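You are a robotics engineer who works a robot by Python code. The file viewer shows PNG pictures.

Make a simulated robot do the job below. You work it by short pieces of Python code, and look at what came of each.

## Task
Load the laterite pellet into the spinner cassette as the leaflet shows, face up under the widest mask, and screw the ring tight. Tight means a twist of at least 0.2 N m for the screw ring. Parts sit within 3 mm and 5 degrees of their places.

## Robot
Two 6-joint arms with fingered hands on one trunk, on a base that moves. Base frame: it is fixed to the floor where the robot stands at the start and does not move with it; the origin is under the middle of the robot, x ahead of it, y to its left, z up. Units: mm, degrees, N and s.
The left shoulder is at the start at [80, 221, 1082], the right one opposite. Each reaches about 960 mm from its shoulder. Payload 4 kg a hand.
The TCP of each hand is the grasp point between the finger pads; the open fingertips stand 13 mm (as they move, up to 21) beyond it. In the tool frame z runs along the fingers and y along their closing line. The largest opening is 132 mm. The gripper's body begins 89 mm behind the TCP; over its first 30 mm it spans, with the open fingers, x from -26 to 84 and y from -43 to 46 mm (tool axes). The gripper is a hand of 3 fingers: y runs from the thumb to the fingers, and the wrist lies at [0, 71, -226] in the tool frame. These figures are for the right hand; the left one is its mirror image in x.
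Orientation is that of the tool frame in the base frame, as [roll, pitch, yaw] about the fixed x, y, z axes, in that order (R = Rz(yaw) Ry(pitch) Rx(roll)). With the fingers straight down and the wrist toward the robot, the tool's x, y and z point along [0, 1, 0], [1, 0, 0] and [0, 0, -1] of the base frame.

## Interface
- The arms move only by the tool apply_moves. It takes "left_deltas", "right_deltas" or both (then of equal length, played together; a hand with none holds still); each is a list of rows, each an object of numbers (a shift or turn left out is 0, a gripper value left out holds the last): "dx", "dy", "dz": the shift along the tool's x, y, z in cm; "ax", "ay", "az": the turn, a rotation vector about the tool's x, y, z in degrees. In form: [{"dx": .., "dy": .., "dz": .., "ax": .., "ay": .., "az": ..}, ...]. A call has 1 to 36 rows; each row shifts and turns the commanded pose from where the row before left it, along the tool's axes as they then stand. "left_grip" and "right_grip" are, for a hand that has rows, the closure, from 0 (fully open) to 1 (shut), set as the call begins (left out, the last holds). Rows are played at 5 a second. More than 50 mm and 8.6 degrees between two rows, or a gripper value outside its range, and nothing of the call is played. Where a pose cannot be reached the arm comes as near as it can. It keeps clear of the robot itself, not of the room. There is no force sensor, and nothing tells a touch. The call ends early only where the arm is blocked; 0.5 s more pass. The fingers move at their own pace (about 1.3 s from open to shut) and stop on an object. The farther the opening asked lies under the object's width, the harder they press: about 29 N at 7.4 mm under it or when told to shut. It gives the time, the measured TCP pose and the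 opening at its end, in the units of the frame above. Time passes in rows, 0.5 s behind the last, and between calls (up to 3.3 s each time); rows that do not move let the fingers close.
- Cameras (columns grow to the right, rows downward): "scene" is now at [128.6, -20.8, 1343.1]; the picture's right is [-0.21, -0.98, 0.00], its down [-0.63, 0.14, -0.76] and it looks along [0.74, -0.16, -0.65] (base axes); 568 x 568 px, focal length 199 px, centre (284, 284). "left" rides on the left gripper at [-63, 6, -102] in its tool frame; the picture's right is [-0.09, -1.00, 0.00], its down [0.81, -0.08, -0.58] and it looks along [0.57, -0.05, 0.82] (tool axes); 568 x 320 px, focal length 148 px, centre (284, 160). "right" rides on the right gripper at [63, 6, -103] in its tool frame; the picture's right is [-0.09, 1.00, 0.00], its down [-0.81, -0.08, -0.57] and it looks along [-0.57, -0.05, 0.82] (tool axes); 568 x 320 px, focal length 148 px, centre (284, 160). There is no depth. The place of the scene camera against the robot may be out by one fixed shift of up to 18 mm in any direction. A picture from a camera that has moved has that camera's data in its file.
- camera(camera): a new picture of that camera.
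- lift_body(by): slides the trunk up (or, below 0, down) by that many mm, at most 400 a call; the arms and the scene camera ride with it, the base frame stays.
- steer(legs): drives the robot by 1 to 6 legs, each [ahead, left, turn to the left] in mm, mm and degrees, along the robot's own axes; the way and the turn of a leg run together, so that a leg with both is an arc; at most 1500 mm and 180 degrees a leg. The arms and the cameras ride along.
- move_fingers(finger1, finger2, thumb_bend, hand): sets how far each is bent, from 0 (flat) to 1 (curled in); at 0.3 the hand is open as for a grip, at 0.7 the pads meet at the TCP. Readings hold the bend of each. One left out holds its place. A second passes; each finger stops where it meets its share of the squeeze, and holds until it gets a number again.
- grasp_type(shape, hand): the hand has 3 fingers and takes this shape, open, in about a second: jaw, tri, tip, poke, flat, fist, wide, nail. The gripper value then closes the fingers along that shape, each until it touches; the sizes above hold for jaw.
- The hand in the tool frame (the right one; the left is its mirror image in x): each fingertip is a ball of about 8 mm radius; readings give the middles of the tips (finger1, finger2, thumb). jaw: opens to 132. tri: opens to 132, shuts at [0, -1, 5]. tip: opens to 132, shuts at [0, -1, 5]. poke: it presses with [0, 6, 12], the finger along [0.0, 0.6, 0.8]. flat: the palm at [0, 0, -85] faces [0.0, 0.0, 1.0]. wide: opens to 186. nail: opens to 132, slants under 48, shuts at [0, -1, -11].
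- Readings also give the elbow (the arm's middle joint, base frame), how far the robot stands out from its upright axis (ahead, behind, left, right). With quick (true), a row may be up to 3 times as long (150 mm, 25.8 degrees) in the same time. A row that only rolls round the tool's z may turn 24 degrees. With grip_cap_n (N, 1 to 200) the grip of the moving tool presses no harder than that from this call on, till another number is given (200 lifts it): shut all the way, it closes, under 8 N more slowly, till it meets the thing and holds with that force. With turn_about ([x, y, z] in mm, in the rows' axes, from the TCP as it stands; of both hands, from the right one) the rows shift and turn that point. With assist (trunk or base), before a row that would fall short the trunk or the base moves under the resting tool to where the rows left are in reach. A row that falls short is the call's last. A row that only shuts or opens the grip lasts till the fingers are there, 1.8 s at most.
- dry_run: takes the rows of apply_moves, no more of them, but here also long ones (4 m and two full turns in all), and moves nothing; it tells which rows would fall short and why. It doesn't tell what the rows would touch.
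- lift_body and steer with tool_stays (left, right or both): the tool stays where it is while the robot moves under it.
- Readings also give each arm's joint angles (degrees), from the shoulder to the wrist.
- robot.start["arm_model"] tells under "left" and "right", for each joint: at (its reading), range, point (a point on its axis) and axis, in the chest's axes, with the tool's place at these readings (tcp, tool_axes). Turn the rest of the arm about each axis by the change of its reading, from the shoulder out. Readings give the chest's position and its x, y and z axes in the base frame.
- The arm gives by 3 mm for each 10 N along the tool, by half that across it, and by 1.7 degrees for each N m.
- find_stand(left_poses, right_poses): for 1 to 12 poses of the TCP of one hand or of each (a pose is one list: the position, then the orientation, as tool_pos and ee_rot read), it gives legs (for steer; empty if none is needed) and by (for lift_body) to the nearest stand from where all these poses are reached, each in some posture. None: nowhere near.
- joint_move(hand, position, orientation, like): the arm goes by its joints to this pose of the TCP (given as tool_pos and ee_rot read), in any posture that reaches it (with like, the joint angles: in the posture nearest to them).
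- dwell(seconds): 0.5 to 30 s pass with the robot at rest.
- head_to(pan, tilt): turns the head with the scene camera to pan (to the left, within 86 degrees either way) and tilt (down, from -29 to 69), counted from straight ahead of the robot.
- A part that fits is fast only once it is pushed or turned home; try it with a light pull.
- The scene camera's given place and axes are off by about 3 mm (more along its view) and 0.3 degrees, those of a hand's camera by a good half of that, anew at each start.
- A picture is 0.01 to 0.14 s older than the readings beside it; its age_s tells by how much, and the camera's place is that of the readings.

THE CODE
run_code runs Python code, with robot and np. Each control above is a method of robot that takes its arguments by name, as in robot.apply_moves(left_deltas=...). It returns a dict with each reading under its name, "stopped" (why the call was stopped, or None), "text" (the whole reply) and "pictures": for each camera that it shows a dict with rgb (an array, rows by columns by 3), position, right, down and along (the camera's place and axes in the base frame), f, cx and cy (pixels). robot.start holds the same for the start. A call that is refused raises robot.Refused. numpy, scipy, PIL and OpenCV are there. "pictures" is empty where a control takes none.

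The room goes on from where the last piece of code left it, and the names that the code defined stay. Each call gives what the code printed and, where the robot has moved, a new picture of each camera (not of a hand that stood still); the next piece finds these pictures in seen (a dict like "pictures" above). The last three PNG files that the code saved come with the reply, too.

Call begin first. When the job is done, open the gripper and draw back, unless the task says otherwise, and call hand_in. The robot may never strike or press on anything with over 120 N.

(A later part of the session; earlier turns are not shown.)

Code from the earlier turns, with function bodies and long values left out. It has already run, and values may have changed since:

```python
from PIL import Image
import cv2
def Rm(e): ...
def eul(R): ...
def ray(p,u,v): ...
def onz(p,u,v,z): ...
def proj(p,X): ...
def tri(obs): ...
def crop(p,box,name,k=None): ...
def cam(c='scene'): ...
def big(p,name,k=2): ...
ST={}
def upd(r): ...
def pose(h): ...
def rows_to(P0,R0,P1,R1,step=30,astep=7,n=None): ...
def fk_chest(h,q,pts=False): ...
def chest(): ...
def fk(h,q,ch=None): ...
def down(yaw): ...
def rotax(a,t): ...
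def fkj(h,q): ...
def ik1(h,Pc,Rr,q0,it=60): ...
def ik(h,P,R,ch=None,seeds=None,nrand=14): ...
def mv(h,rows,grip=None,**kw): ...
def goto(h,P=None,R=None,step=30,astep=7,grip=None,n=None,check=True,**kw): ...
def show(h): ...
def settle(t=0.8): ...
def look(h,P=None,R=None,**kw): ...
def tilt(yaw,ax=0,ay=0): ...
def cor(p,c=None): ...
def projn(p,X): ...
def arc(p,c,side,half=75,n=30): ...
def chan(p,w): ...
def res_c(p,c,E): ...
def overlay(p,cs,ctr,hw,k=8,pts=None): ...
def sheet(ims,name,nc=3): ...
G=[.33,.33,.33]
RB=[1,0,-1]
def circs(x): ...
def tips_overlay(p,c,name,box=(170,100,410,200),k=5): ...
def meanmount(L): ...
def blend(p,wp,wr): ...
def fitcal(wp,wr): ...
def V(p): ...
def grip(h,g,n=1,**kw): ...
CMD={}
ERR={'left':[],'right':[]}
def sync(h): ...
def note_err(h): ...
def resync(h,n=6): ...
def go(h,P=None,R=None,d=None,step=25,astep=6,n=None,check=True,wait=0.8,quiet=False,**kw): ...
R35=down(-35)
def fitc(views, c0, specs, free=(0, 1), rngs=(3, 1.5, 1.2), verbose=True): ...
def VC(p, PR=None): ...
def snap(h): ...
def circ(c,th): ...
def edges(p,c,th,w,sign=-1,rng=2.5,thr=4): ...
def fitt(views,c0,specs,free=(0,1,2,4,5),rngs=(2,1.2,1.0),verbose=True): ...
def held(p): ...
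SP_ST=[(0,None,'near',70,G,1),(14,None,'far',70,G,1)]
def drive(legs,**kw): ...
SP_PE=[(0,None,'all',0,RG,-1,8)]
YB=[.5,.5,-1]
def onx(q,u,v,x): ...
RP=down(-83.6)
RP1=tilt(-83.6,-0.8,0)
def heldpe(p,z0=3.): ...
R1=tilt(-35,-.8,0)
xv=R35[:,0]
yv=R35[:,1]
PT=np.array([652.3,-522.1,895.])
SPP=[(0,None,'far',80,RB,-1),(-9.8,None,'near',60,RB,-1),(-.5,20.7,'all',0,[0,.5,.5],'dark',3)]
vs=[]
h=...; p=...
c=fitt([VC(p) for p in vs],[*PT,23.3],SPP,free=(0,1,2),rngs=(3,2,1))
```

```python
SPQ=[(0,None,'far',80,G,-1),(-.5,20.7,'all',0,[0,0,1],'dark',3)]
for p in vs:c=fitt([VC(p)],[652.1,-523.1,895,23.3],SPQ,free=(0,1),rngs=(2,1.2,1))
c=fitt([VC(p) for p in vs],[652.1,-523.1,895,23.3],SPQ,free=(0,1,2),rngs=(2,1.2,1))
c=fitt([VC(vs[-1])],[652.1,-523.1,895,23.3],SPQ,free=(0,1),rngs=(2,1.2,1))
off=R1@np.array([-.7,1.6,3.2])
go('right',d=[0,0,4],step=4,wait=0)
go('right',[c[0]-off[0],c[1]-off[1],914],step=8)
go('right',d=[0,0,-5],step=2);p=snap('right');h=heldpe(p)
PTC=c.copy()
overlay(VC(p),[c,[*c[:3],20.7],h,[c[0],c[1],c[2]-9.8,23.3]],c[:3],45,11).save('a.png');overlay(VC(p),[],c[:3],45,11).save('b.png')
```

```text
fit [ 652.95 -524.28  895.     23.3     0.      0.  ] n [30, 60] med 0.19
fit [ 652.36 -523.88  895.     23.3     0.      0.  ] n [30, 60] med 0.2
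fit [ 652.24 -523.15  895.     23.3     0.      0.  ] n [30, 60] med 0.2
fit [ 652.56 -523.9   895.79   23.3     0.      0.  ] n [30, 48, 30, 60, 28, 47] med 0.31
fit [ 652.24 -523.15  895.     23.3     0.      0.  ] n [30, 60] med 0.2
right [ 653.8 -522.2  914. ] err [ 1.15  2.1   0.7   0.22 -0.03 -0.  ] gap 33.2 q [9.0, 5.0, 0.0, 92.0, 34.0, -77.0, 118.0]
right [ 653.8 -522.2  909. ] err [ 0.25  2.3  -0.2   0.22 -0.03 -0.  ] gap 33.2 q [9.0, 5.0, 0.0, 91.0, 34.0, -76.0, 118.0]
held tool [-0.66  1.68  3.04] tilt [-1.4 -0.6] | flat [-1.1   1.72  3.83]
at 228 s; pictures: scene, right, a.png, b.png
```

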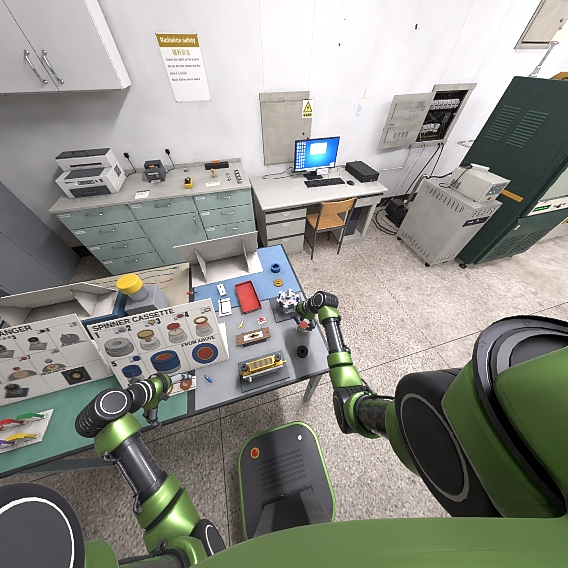

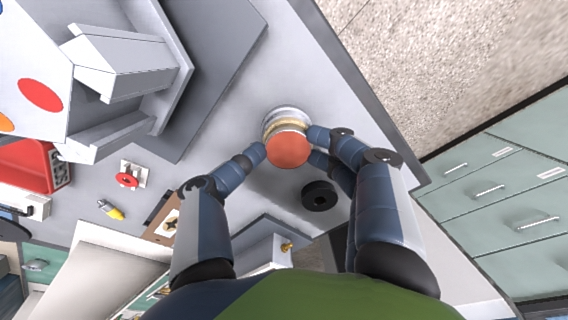

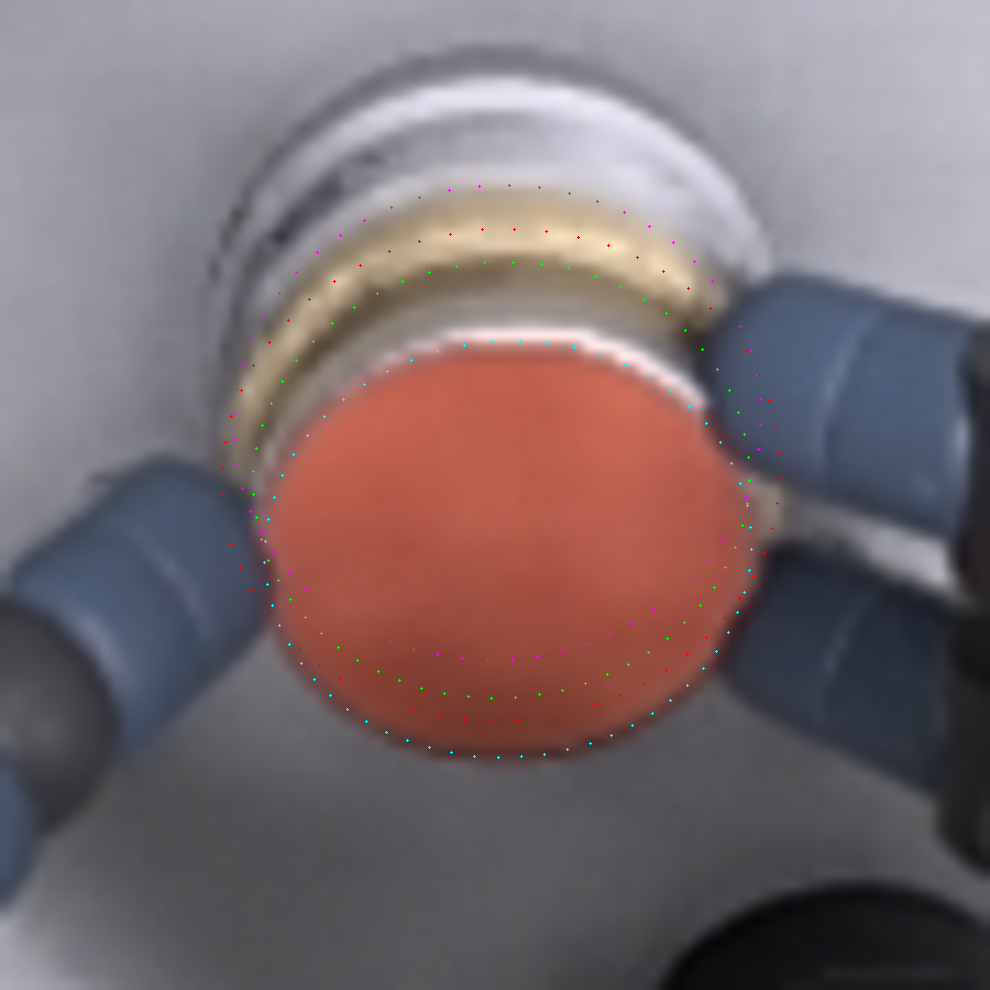

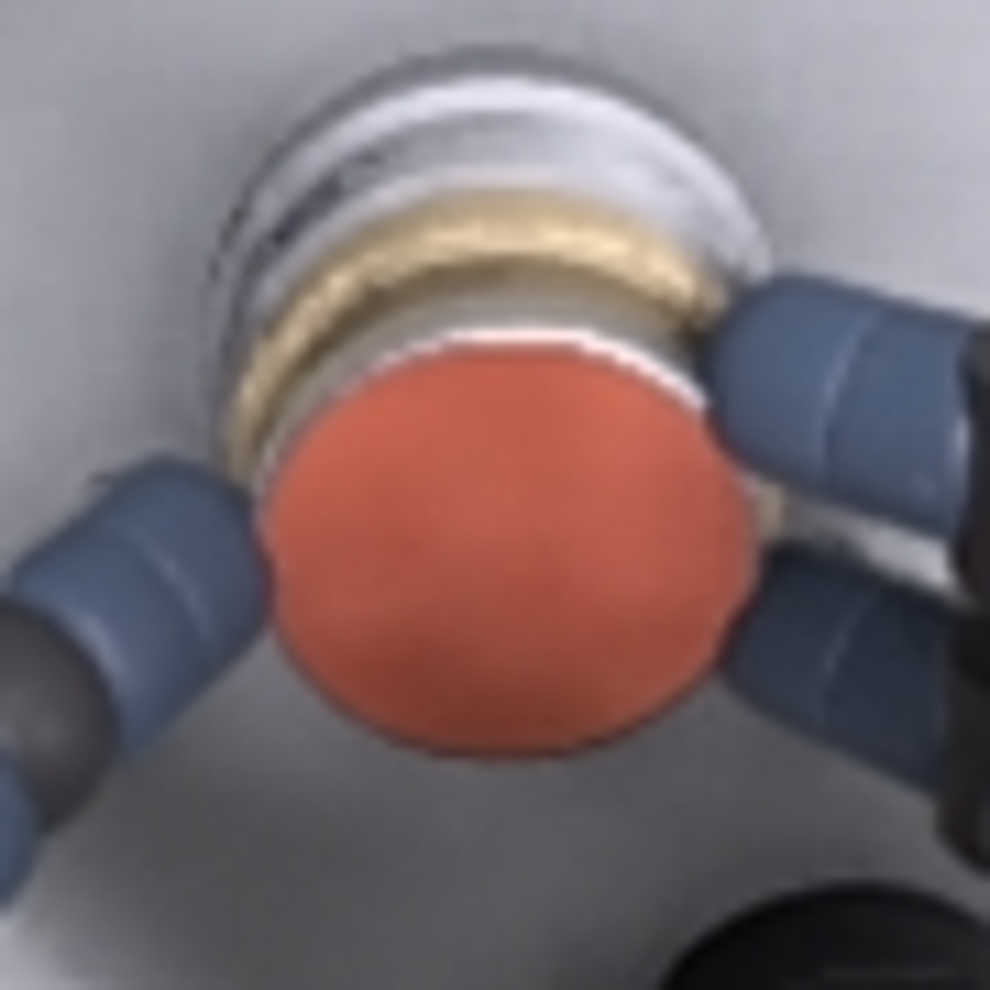

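```python
SPN=[(0,20.7,'near',62,G,1,5)]
def rel(p):
    h=heldpe(p);c=fitt([VC(p)],PTC,SPN,free=(0,1),rngs=(1.5,1,1),verbose=False)
    st=fitc([VC(p)],[544,-492.5,860,26.1],SP_ST,free=(0,1,2),verbose=False)
    print('plunger in tool',(p['cmd'][1].T@(c[:3]-p['cmd'][0])).round(2),'stand',st.round(2));return c
rel(p)
for z in(907,905.5,904):
    go('right',[*CMD['right'][0][:2],z],step=1.5);p=snap('right');rel(p)
overlay(VC(p),[],PTC[:3],45,11).save('b.png')
```

```text
held tool [-0.66  1.68  3.04] tilt [-1.4 -0.6] | flat [-1.1   1.72  3.83]
plunger in tool [ 0.02  1.75 14.03] stand [ 543.27 -494.03  861.11   26.1 ]
right [ 653.8 -522.2  907. ] err [ 0.55 -0.2   1.4   0.22 -0.03 -0.  ] gap 33.1 q [9.0, 5.0, 0.0, 90.0, 34.0, -76.0, 118.0]
held tool [-0.72  1.71  3.2 ] tilt [-1.1 -0.3] | flat [-1.    1.72  3.72]
plunger in tool [-0.16  1.12 12.02] stand [ 543.53 -493.1   860.73   26.1 ]
right [ 653.8 -522.2  905.5] err [ 0.55  1.8   1.2   0.22 -0.03 -0.  ] gap 33.1 q [9.0, 5.0, 0.0, 90.0, 34.0, -76.0, 118.0]
held tool [-0.69  1.81  3.07] tilt [-0.9 -0.6] | flat [-1.    1.83  3.66]
plunger in tool [ 0.13  1.23 10.52] stand [ 543.57 -493.35  860.17   26.1 ]
right [ 653.8 -522.2  904. ] err [ 0.95  0.9   1.2   0.16 -0.11 -0.  ] gap 33.2 q [9.0, 5.0, 0.0, 90.0, 34.0, -76.0, 118.0]
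held tool [-0.76  2.03  3.12] tilt [-0.6 -0.7] | flat [-1.08  2.04  3.72]
plunger in tool [0.42 1.37 9.02] stand [ 543.29 -493.55  859.3    26.1 ]
at 232 s; pictures: scene, right, b.png
```

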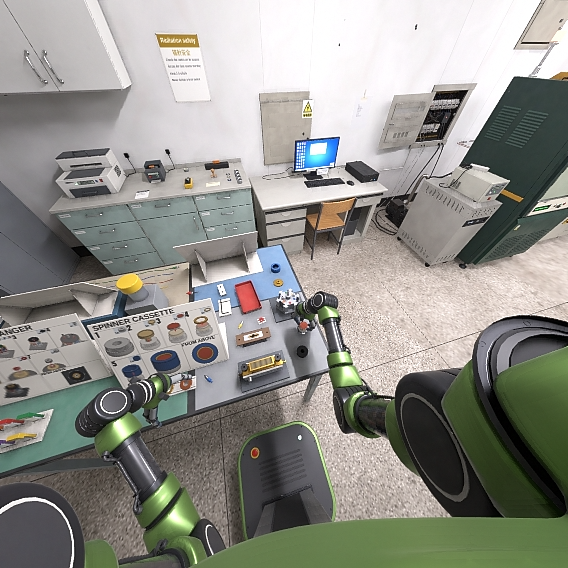

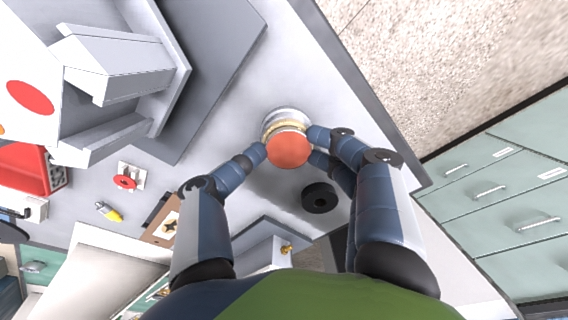

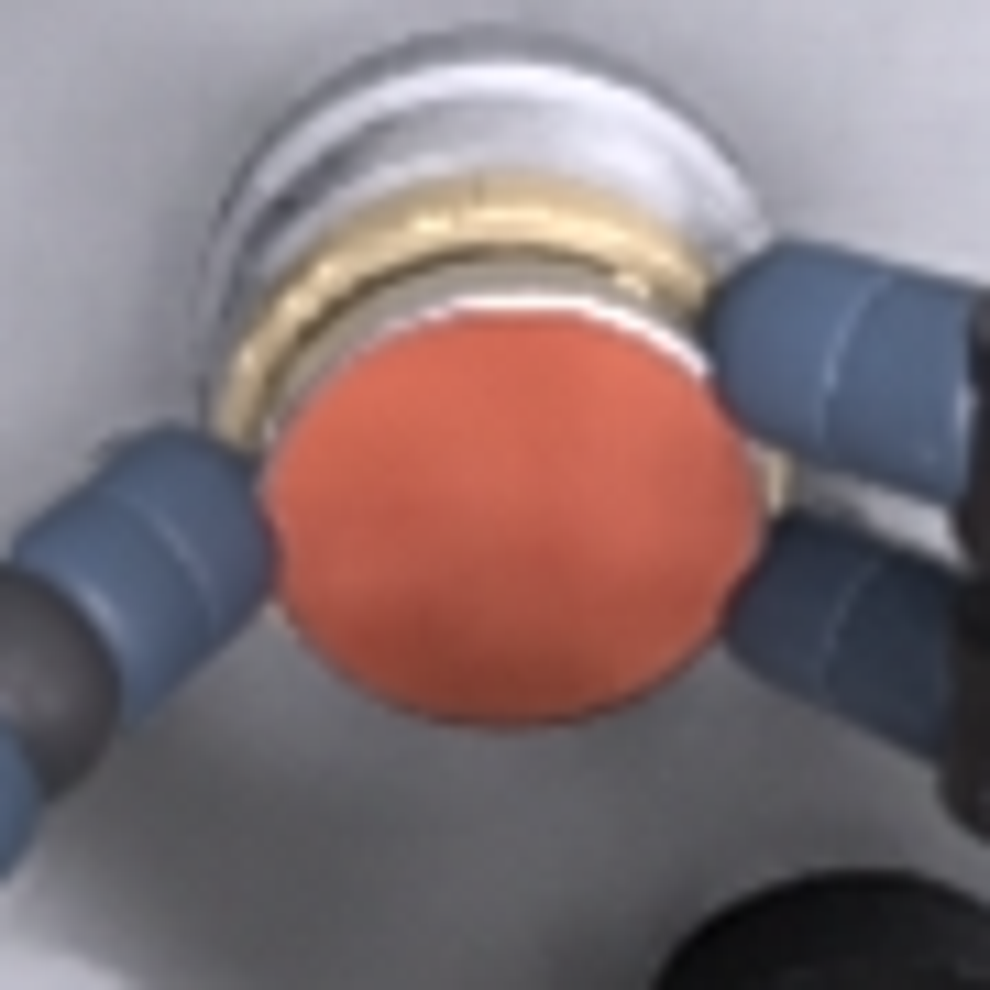

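```python
go('right',d=[0,0,2.5],step=2,wait=0)
go('right',d=-.5*yv+.2*xv,step=2,wait=0)
go('right',d=[0,0,-1.2],step=2);p=snap('right');rel(p)
r=grip('right',1,3,grip_cap_n=2);print(r['right_finger_gap']);p=snap('right');rel(p)
overlay(VC(p),[],PTC[:3],45,7).save('a.png')
```

```text
right [ 654.2 -521.9  905.3] err [-0.31  0.51  0.6   0.16 -0.11 -0.  ] gap 33.2 q [9.0, 5.0, 0.0, 90.0, 34.0, -76.0, 118.0]
held tool [-0.75  2.    3.13] tilt [-0.4 -0.6] | flat [-0.96  1.99  3.51]
plunger in tool [ 0.36  1.28 10.32] stand [ 544.16 -493.38  860.23   26.1 ]
32.8
held tool [-0.59  1.73  3.38] tilt [0.9 1.3] | flat [-0.16  1.75  2.54]
plunger in tool [ 0.46  1.18 10.32] stand [ 544.25 -493.34  860.21   26.1 ]
at 235 s; pictures: scene, a.png
```

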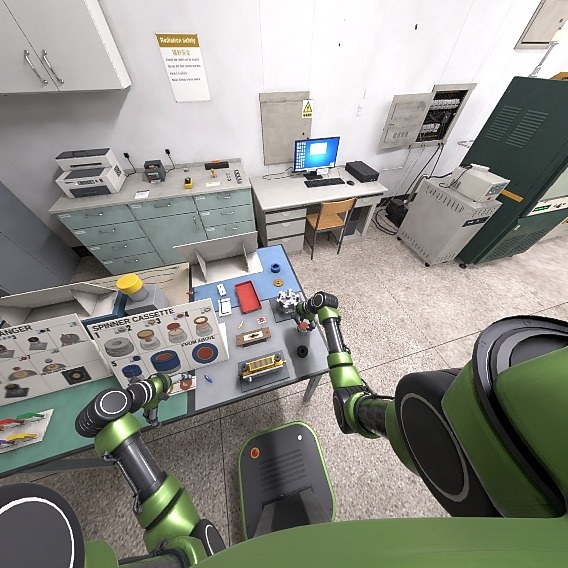

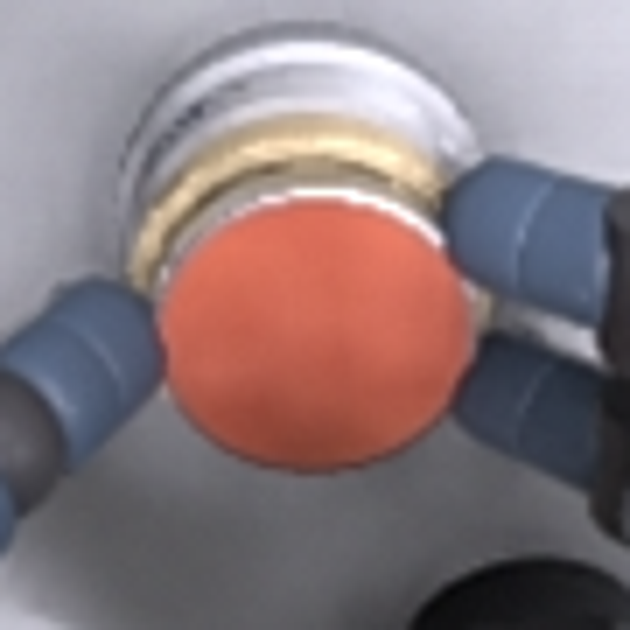

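```python
def offs(p,zp):
    P,R=p['cmd'];c=fitt([VC(p)],[*(P+R@[-.6,1.7,3.2]),19.11],SP_PE,rngs=(3,1.5,1),verbose=False)
    b=fitt([VC(p)],[PTC[0],PTC[1],zp,23.3],SPN,free=(0,1),rngs=(1.5,1,1),verbose=False)
    d=b[:2]-c[:2];print('plunger-pellet (tool x,y)',(R.T@np.r_[d,0]).round(2)[:2],'pellet',(R.T@(c[:3]-P)).round(2));return d
go('right',d=[0,0,3.5],step=2)
for i in range(3):
    p=snap('right');d=offs(p,895)
    if np.linalg.norm(d)<.3:break
    go('right',d=[*d,0],step=2)
go('right',d=[0,0,-2.6],step=1);p=snap('right');d=offs(p,895);rel(p)
```

```text
right [ 654.2 -521.9  908.8] err [ 0.29  0.61  0.2   0.22 -0.03 -0.  ] gap 33.1 q [9.0, 5.0, 0.0, 91.0, 34.0, -76.0, 118.0]
plunger-pellet (tool x,y) [ 0.67 -0.38] pellet [-0.63  1.84  3.37]
right [ 655.  -522.   908.8] err [-0.97  0.48  0.6   0.22 -0.03 -0.  ] gap 34.3 q [9.0, 5.0, 0.0, 90.0, 34.0, -76.0, 118.0]
plunger-pellet (tool x,y) [-0.29  0.36] pellet [-0.48  1.37  2.71]
right [ 654.5 -522.1  908.8] err [ 0.27 -0.19  1.7   0.22 -0.03 -0.  ] gap 34.3 q [9.0, 5.0, 0.0, 91.0, 34.0, -76.0, 118.0]
plunger-pellet (tool x,y) [-0.44 -0.23] pellet [-0.5   1.36  2.72]
right [ 654.3 -521.7  908.8] err [-0.7   0.18  0.8   0.22 -0.03 -0.  ] gap 34.3 q [9.0, 5.0, 0.0, 91.0, 34.0, -76.0, 118.0]
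right [ 654.3 -521.7  906.2] err [-0.4  -0.72  1.6   0.22 -0.03 -0.  ] gap 34.3 q [9.0, 5.0, 0.0, 90.0, 34.0, -76.0, 118.0]
plunger-pellet (tool x,y) [0.17 0.01] pellet [-0.45  1.39  2.63]
held tool [-0.49  1.4   2.69] tilt [-1.   0.4] | flat [-0.57  1.42  2.85]
plunger in tool [-0.28  1.28 11.22] stand [ 543.93 -492.97  860.31   26.1 ]
at 242 s; pictures: scene
```

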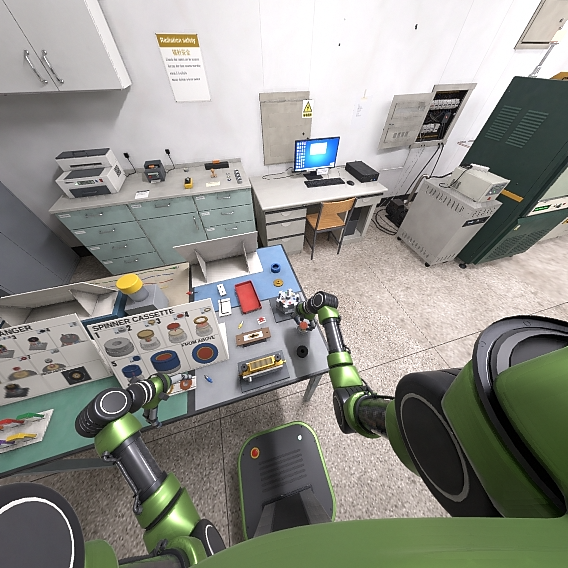

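```python
go('right',d=[0,0,-.7],step=1);p=snap('right');d=offs(p,894.7)
r=grip('right',.62,5);print(r['right_finger_gap'])
p=snap('right')
c=fitt([VC(p)],[*PTC[:2],899,19.11],SP_PE,rngs=(3,1.5,1))
overlay(VC(p),[c],PTC[:3],45,11).save('a.png')
```

```text
right [ 654.3 -521.7  905.5] err [ 0.3   0.98  2.3   0.22 -0.03 -0.  ] gap 34.5 q [9.0, 5.0, 0.0, 90.0, 34.0, -76.0, 118.0]
plunger-pellet (tool x,y) [ 0.26 -0.05] pellet [-0.51  1.37  2.66]
50.5
fit [ 653.19 -521.74  901.01   19.11   -0.51    0.55] n [60] med 0.02
at 245 s; pictures: scene, right, a.png
```

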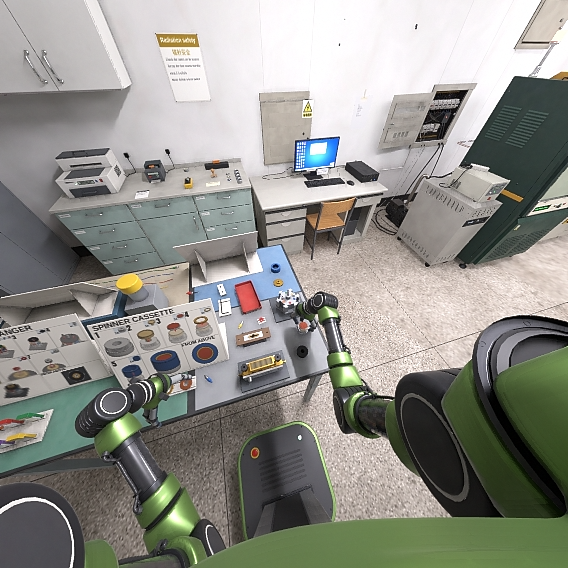

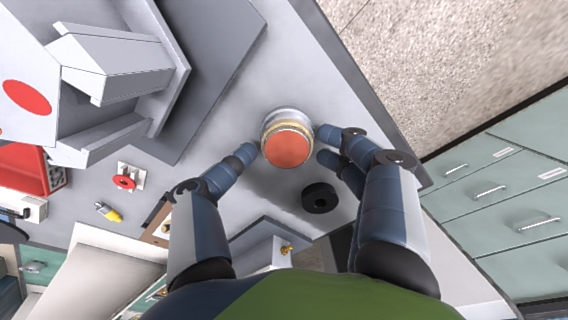

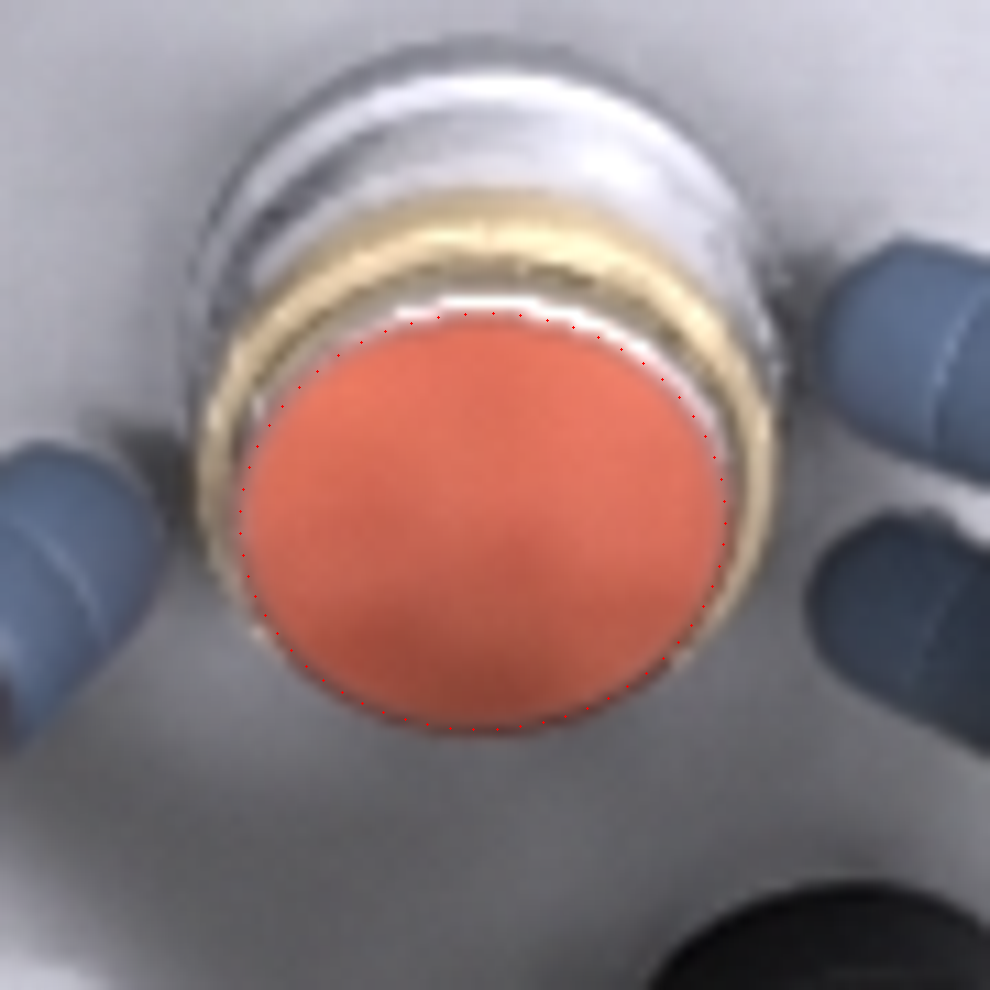

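```python
grip('right',.45,3)
go('right',d=[0,0,25],step=8);q1=snap('right')
go('right',[625,-585,925],tilt(-35,0,-28));q2=snap('right')
go('right',[640,-600,905],tilt(-55,0,-35));q3=snap('right')
ims=[]
pp=fitt([V(q) for q in(q1,q2,q3)],[653,-522,900,19.11],SP_PE,free=(0,1,2),rngs=(3,2,1.5))
for q in(q2,q3):
    # rectified side view on the vertical plane through the stack
    v=V(q);n=np.r_[(v['position']-pp[:3])[:2],0];n/=np.linalg.norm(n);t=np.cross([0,0,1],n)
    a,zz=np.meshgrid(np.arange(-35,35,.1),np.arange(915,845,-.1));X=np.r_[pp[:2],0]+a[...,None]*t+zz[...,None]*np.array([0,0,1.])
    U=projn(v,X)-.5;ims.append(Image.fromarray(cv2.remap(v['rgb'],U[...,0].astype('f4'),U[...,1].astype('f4'),cv2.INTER_CUBIC)))
sheet(ims,'a.png',2)
```

```text
right [ 654.3 -521.7  930.5] err [ 1.2   0.48 -1.3   0.22 -0.03 -0.  ] gap 71.6 q [9.0, 6.0, 0.0, 94.0, 34.0, -79.0, 120.0]
right [ 625. -585.  925.] err [ 0.2   0.5   0.    0.07 -0.05  0.15] gap 71.6 q [23.0, 19.0, 0.0, 71.0, 47.0, -99.0, 120.0]
right [ 640. -600.  905.] err [ 0.   -0.2   0.5   0.35 -0.15 -0.03] gap 71.6 q [29.0, 20.0, 0.0, 63.0, 51.0, -88.0, 130.0]
fit [ 654.11 -521.16  900.38   19.11    0.      0.  ] n [60, 42, 43] med 0.11
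at 253 s; pictures: scene, right, a.png
```

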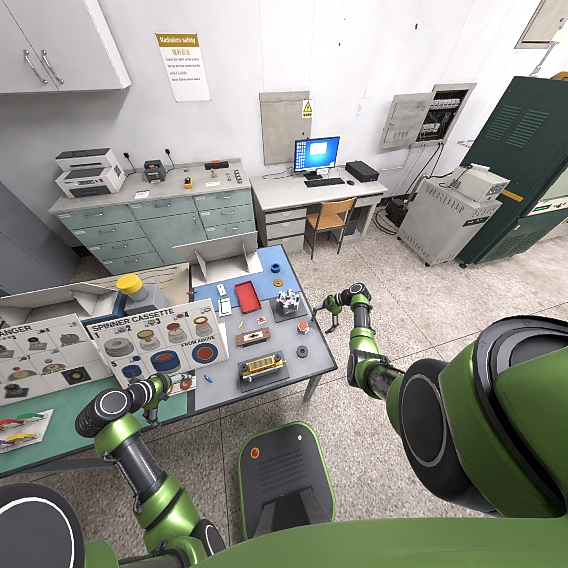

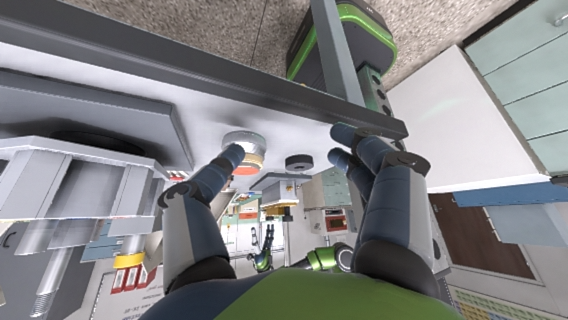

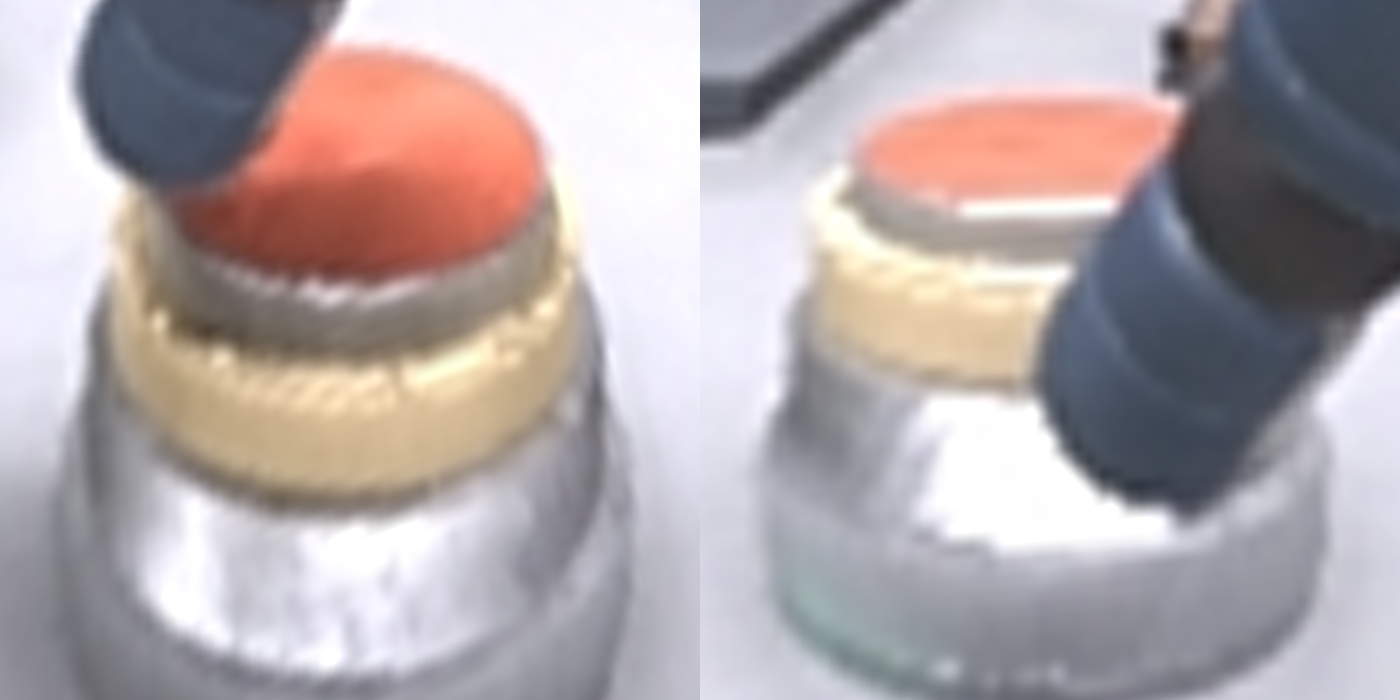

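```python
go('right',[620,-610,960],tilt(-55,0,-25),wait=0)
go('right',[545,-610,1005],down(-60))
drive([[-80,0,0],[0,720,0]]);show('right')
MK=np.array([491.1,72.9,876.7])
go('right',[455,80,955],RP,step=20)
grip('right',.56,4,grip_cap_n=5)
go('right',[MK[0]-8,MK[1],930],RP1);a=snap('right')
go('right',[MK[0],MK[1],912]);b=snap('right')
SP_M=[(0,None,'far',90,YB,-1,8),(-3.6,None,'near',70,YB,-1,8),(0,15.8,'near',70,YB,1,8),(-3.6,15.8,'far',60,YB,1,8)]
for p in(a,b):c=fitt([VC(p)],[*MK,23.4],SP_M,free=(0,1,2),rngs=(3,2,1))
overlay(VC(b),[c,[c[0],c[1],c[2]-3.6,c[3]],[*c[:3],15.8],[c[0],c[1],c[2]-3.6,15.8]],c[:3],45,11).save('a.png')
```

```text
right [ 545. -610. 1005.] err [-0.2  -0.8  -0.8   0.12  0.19 -0.1 ] gap 71.6 q [24.0, -10.0, 0.0, 123.0, 29.0, -85.0, 135.0]
None [-36.7, 387.1, 4.4]
right [406.6, 105.9, 1004.3] [179.9, 0.2, -60.1] gap 71.6 [24.2, -10.1, 0.0, 123.0, 29.4, -85.2, 135.2] t 262.2
right [455.  80. 955.] err [-0.1   1.6   0.8   0.14 -0.39  0.3 ] gap 71.6 q [22.0, -6.0, 0.0, 111.0, 16.0, -68.0, 155.0]
right [483.1  72.9 930. ] err [-1.2   0.6  -2.1   0.1   0.01  0.2 ] gap 57.9 q [21.0, -2.0, 0.0, 102.0, 16.0, -64.0, 154.0]
right [491.1  72.9 912. ] err [0.   1.7  0.5  0.1  0.01 0.2 ] gap 57.9 q [21.0, -1.0, 0.0, 98.0, 16.0, -61.0, 154.0]
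fit [490.48  72.63 877.6   23.4    0.     0.  ] n [30, 30, 30, 30] med 0.3
fit [490.17  72.9  876.59  23.4    0.     0.  ] n [30, 30, 30, 28] med 0.28
at 270 s; pictures: scene, right, left, a.png
```

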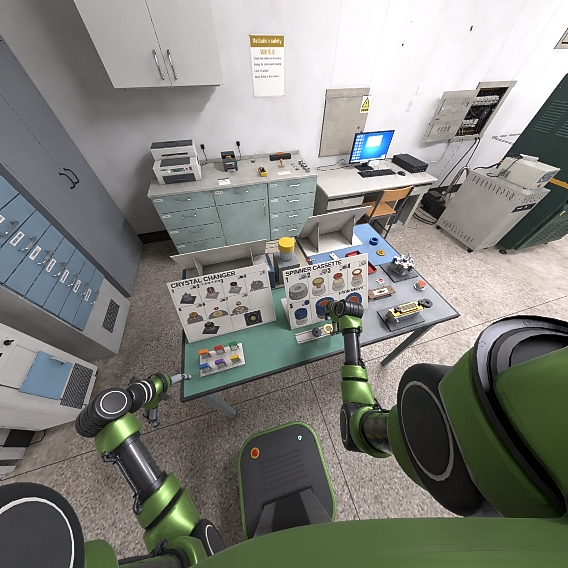

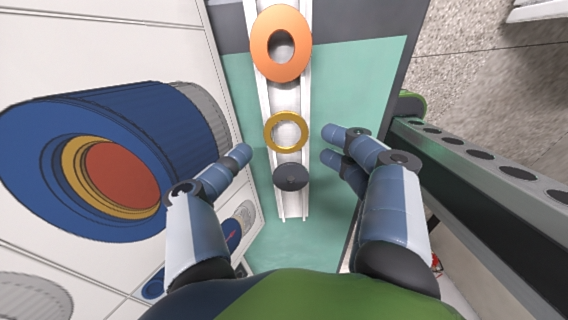

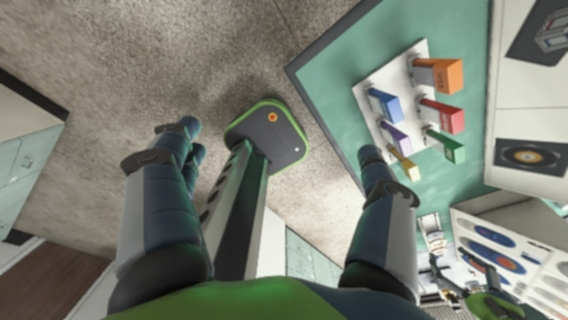

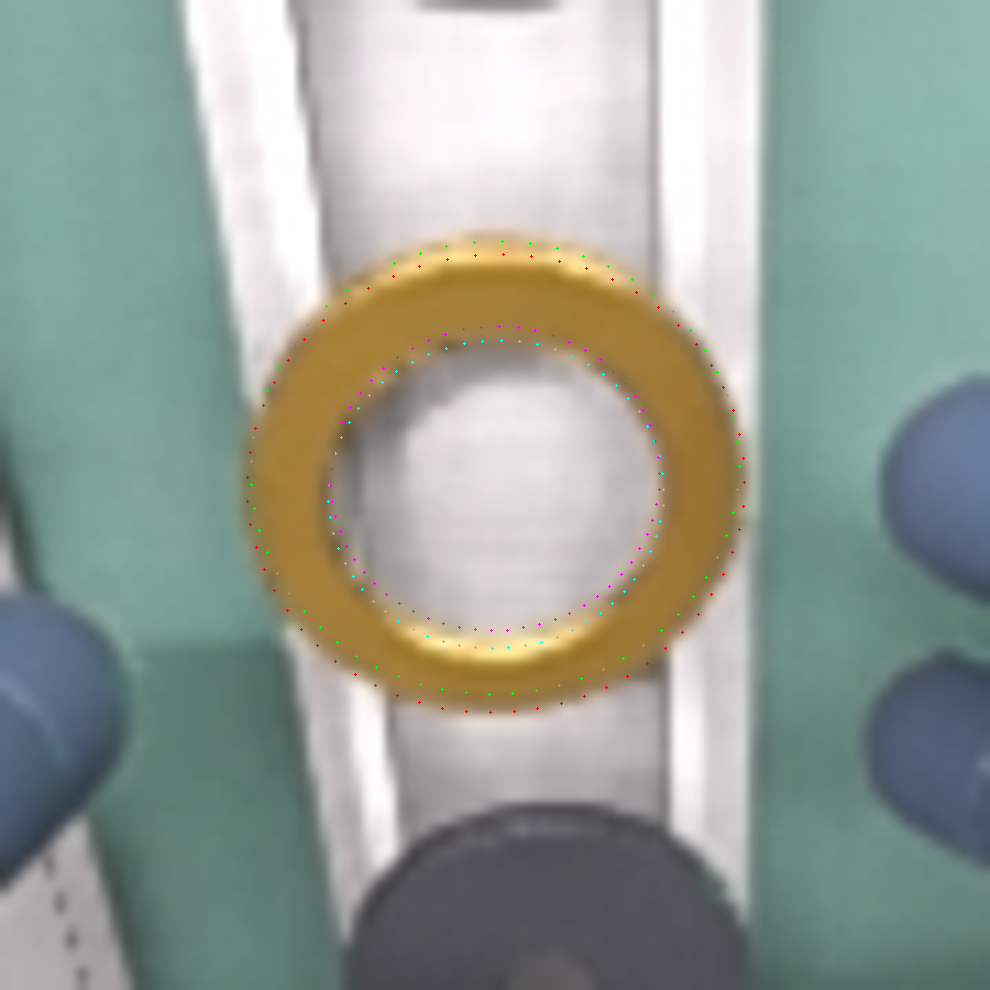

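```python
SP_M=[(0,None,'far',90,YB,-1,8),(-3.6,None,'near',70,YB,-1,8),(0,16.2,'near',70,YB,1,8),(-3.6,16.2,'far',60,YB,1,8)]
yv=RP[:,1]
c=fitt([VC(b)],[*c[:2],876.7,23.8],SP_M,free=(0,1,3),rngs=(2,1,1));RMK=c[3]
T=c[:2]-.8*yv[:2]
go('right',[*T,890],RP1,step=6);p=snap('right');c=fitt([VC(p)],c,SP_M,free=(0,1,2),rngs=(2,1,1))
T=c[:2]-.8*yv[:2]
go('right',[*T,879.3],RP1,step=4);p=snap('right')
def heldm(p,t0=(0,1,2.6),pr=True):
    P,R=p['cmd'];c=fitt([VC(p)],[*(P+R@np.array(t0)),RMK],SP_M,rngs=(3,1.5,1),verbose=False);c3=fitt([VC(p)],[*c[:3],RMK],SP_M,free=(0,1,2),verbose=False)
    if pr:print('held tool',(R.T@(c[:3]-P)).round(2),'tilt',c[4:].round(1),'| flat',(R.T@(c3[:3]-P)).round(2))
    return c3
heldm(p);print(np.mean(ERR['right'],0))
```

```text
fit [490.21  73.08 876.7   23.18   0.     0.  ] n [30, 30, 30, 30] med 0.2
right [491.   73.2 890. ] err [-0.41  1.03  0.7   0.1   0.01  0.2 ] gap 57.9 q [21.0, -1.0, 0.0, 95.0, 17.0, -58.0, 153.0]
fit [490.32  71.88 877.11  23.18   0.     0.  ] n [30, 30, 30, 30] med 0.31
right [491.1  72.  879.3] err [-1.62  1.63  0.7   0.1   0.01  0.2 ] gap 57.9 q [21.0, -1.0, 0.0, 93.0, 17.0, -56.0, 152.0]
held tool [-0.17  0.17  2.56] tilt [ 0.8 -1.1] | flat [-0.01  0.14  2.31]
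[-0.66561377  1.31148796  0.12        0.10848081 -0.06814023  0.21992989]
at 273 s; pictures: scene, right
```

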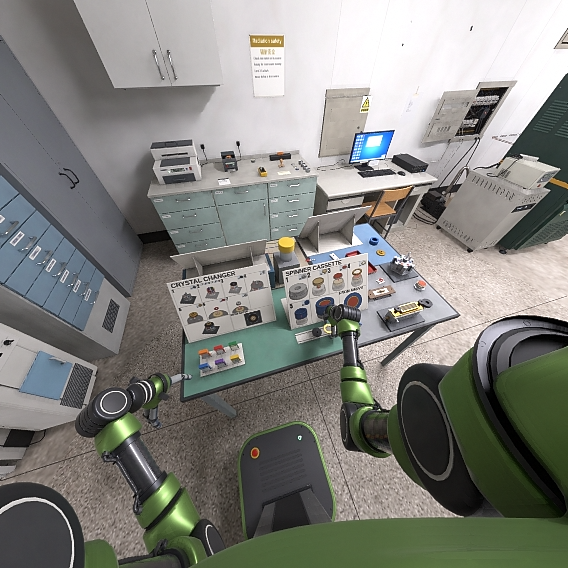

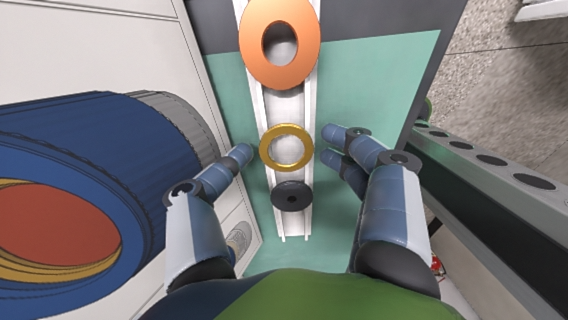

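```python
r=grip('right',1,1,grip_cap_n=5);r=grip('right',1,5);print(r['right_finger_gap'],r['right_fingertips'])
p=snap('right');c=heldm(p);i1=overlay(VC(p),[c],c[:3],45,7)
go('right',d=[0,0,8],step=2);p=snap('right');c=heldm(p)
for d in([1.5,-10,0],[-1.5,10,0],[-6,0,0]):
    go('right',d=d,step=12,quiet=True);p=snap('right');c=heldm(p)
sheet([i1,overlay(VC(p),[c],c[:3],45,7)],'a.png',2);print(ST['right_finger_gap'])
```

```text
40.9 [[11.4, 28.2, 4.8], [-11.9, 28.4, 5.3], [-0.2, -28.9, 3.6]]
held tool [-0.51  1.33  2.9 ] tilt [ 0.5 -0.6] | flat [-0.4   1.31  2.65]
right [491.1  72.  887.3] err [-0.52  2.13  0.8   0.1   0.01  0.2 ] gap 40.9 q [21.0, -1.0, 0.0, 94.0, 17.0, -58.0, 152.0]
held tool [-0.57  1.34  2.98] tilt [-0.5 -0.2] | flat [-0.76  1.32  3.38]
held tool [-0.52  1.31  2.96] tilt [-0.7 -0.1] | flat [-0.68  1.3   3.32]
held tool [-0.53  1.31  2.83] tilt [-1.  0.] | flat [-0.83  1.29  3.51]
held tool [-0.61  1.28  2.99] tilt [-0.8  0.5] | flat [-0.75  1.32  3.36]
40.9
at 283 s; pictures: scene, right, a.png
```

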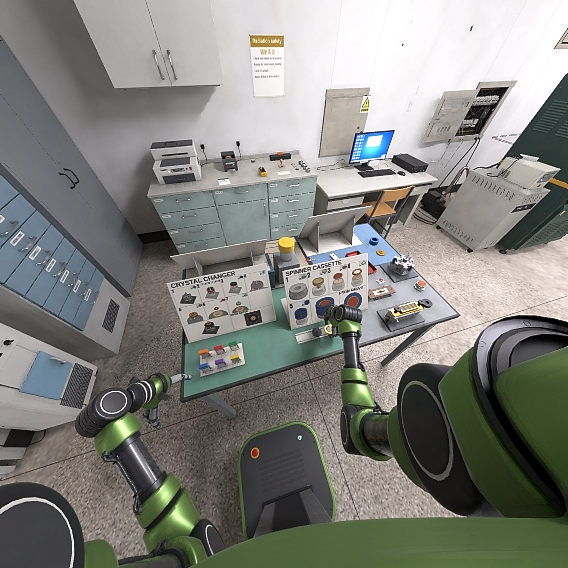

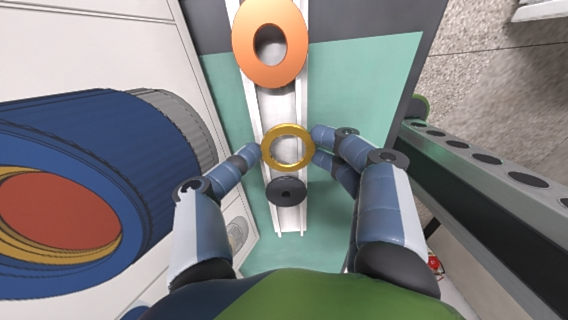

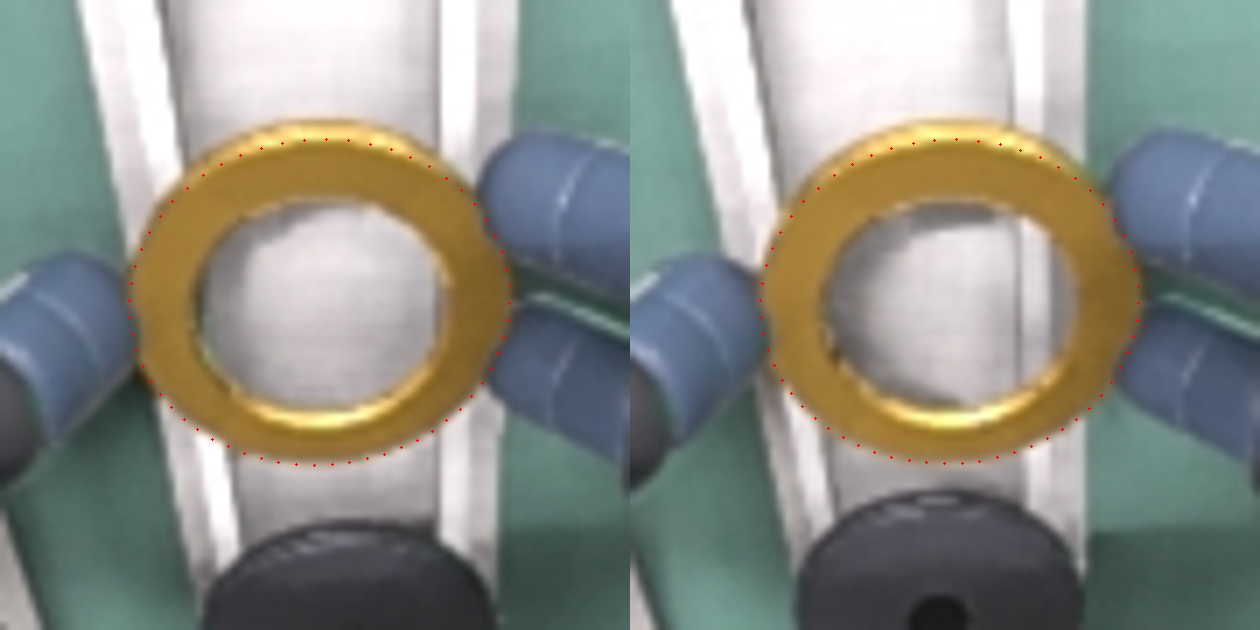

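```python
go('right',d=[-10,0,30],step=8,wait=0)
go('right',[440,110,1005],tilt(-60,-.8,0),step=15,astep=4);heldm(snap('right'))
drive([[0,-705,0],[80,0,0]]);show('right');heldm(snap('right'))
xv=R35[:,0];yv=R35[:,1]
PP=np.array([653.6,-521.5,900.4])
go('right',[*(PP[:2]-48*xv[:2]),965],R1,step=15,astep=4)
vs=[]
for off,z in((48,940),(48,920)):
    go('right',[*(PP[:2]-off*xv[:2]),z],R1,step=8);p=snap('right');vs.append(p)
    c=fitt([VC(p)],[*PP,19.11],SP_PE,free=(0,1,2),rngs=(4,2,1));h=heldm(p)
print(np.mean(ERR['right'],0))
overlay(VC(p),[c,[c[0],c[1],c[2]-5.4,23.3],h],(c[:3]+h[:3])/2,75,7).save('a.png')
```

```text
right [ 440.  110. 1005.] err [ 1.2   1.8   1.8   0.1  -0.17 -0.  ] gap 40.9 q [21.0, -5.0, 0.0, 119.0, 28.0, -85.0, 138.0]
held tool [-0.27  1.39  2.82] tilt [0.2 0.4] | flat [-0.11  1.43  2.49]
None [102.6, -319.5, 5.2]
right [582.2, -586.1, 1006.0] [179.4, 0.0, -59.4] gap 40.9 [21.0, -5.1, 0.0, 118.6, 27.5, -84.7, 138.1] t 293.2
held tool [-0.27  1.38  2.85] tilt [-0.7  0.4] | flat [-0.4   1.41  3.15]
right [ 614.3 -494.   965. ] err [ 0.42 -0.93 -0.5   0.25  0.19 -0.  ] gap 40.9 q [8.0, -0.0, 0.0, 107.0, 33.0, -84.0, 125.0]
right [ 614.3 -494.   940. ] err [ 1.42 -0.03 -0.7   0.25  0.19 -0.  ] gap 40.9 q [8.0, -1.0, 0.0, 103.0, 33.0, -80.0, 123.0]
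fit [ 652.12 -520.52  898.64   19.11    0.      0.  ] n [57] med 0.16
held tool [-0.55  1.34  3.25] tilt [0.  1.1] | flat [-0.21  1.42  2.63]
right [ 614.3 -494.   920. ] err [ 1.82 -1.83 -0.4   0.25  0.19 -0.  ] gap 40.9 q [8.0, -1.0, 0.0, 100.0, 34.0, -78.0, 121.0]
fit [ 652.27 -520.21  900.54   19.11    0.      0.  ] n [60] med 0.1
held tool [-0.57  1.34  3.34] tilt [-0.   1.5] | flat [-0.08  1.48  2.42]
[ 1.21929813 -0.93166894 -0.53333333  0.2539879   0.18838804 -0.0002618 ]
at 301 s; pictures: scene, right, left, a.png
```

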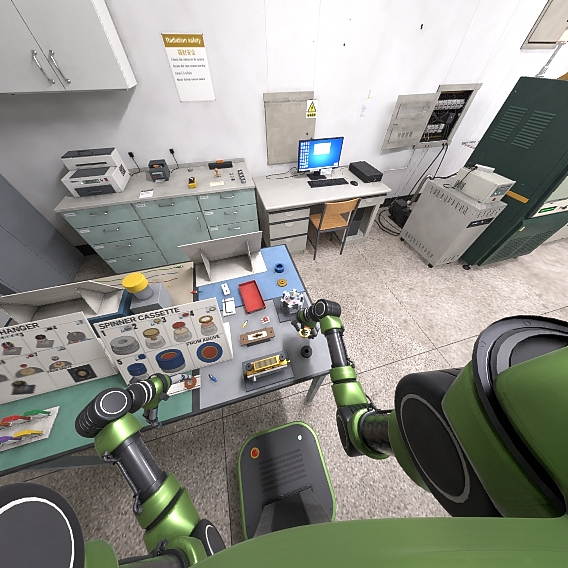

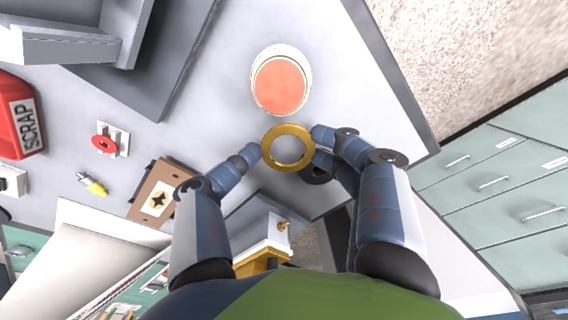

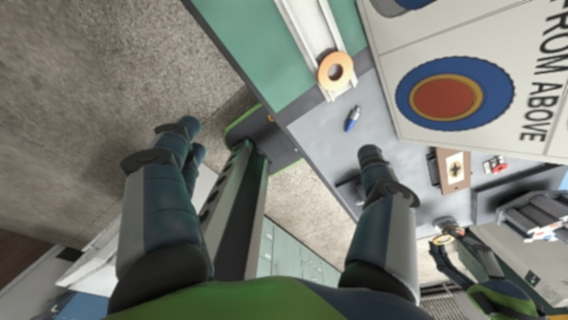

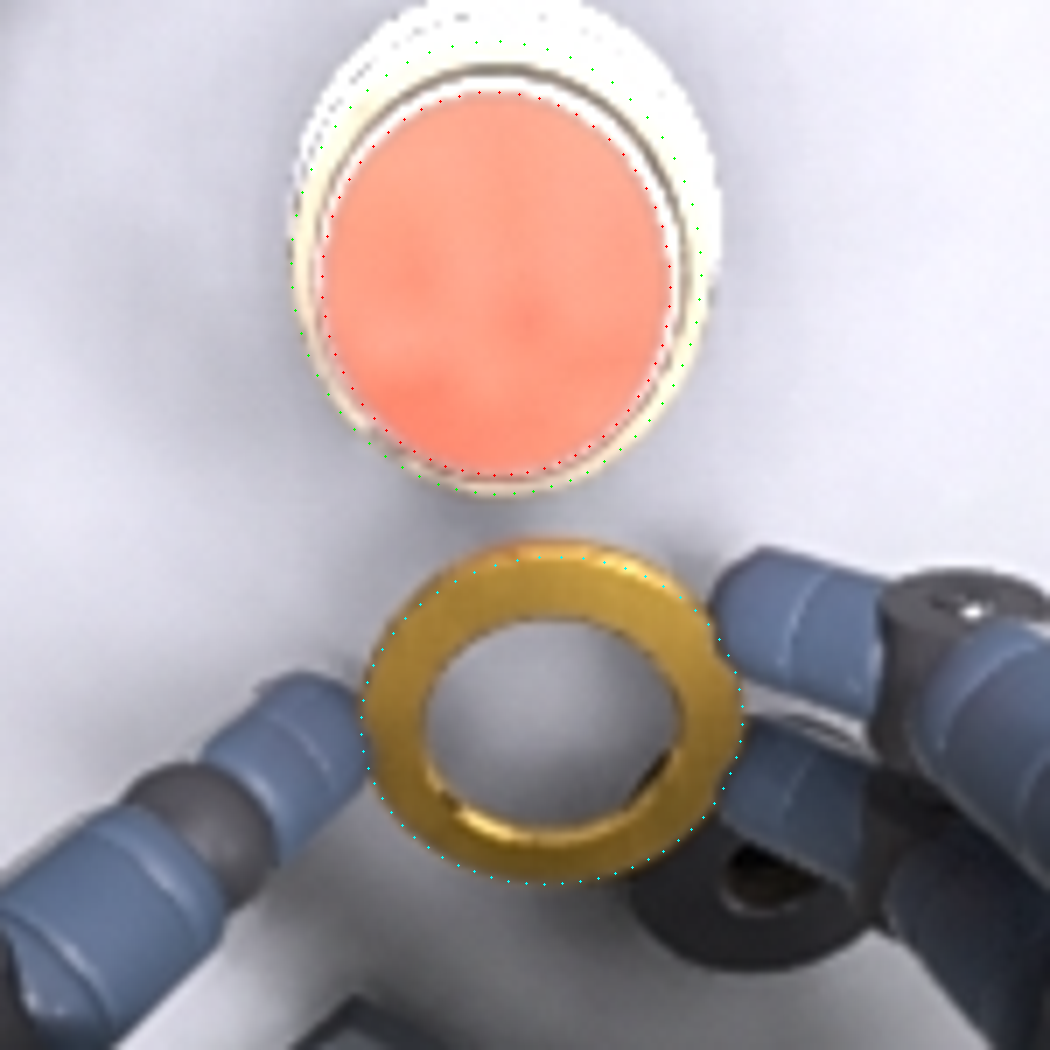

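```python
PC=np.array([c[0],c[1],900.8]);off=R1@np.array([-.4,1.35,3.])
go('right',[PC[0]-off[0],PC[1]-off[1],920],step=8)
go('right',d=[0,0,-8],step=2);p=snap('right')
def ov(p,k=11): return overlay(VC(p),[[*PC,19.11],[PC[0],PC[1],PC[2]-5.4,23.3],[PC[0],PC[1],PC[2]-15.2,23.3],[PC[0],PC[1],PC[2]-28.5,25.5],[PC[0],PC[1],PC[2]-40.5,27.8]],PC,45,k)
ov(p).save('a.png')
fitc([VC(p)],[544,-492.5,860,26.1],SP_ST,free=(0,1,2))
```

```text
right [ 653.4 -519.3  920. ] err [ 0.4  -0.8   0.3   0.25  0.19 -0.  ] gap 40.9 q [12.0, 5.0, 0.0, 93.0, 35.0, -79.0, 118.0]
right [ 653.4 -519.3  912. ] err [ 0.1  -0.9  -0.2   0.25  0.19 -0.  ] gap 40.9 q [12.0, 5.0, 0.0, 92.0, 35.0, -78.0, 117.0]
fit [ 543.36 -492.12  860.97   26.1 ] n 48 med 0.1
at 305 s; pictures: scene, right, a.png
```

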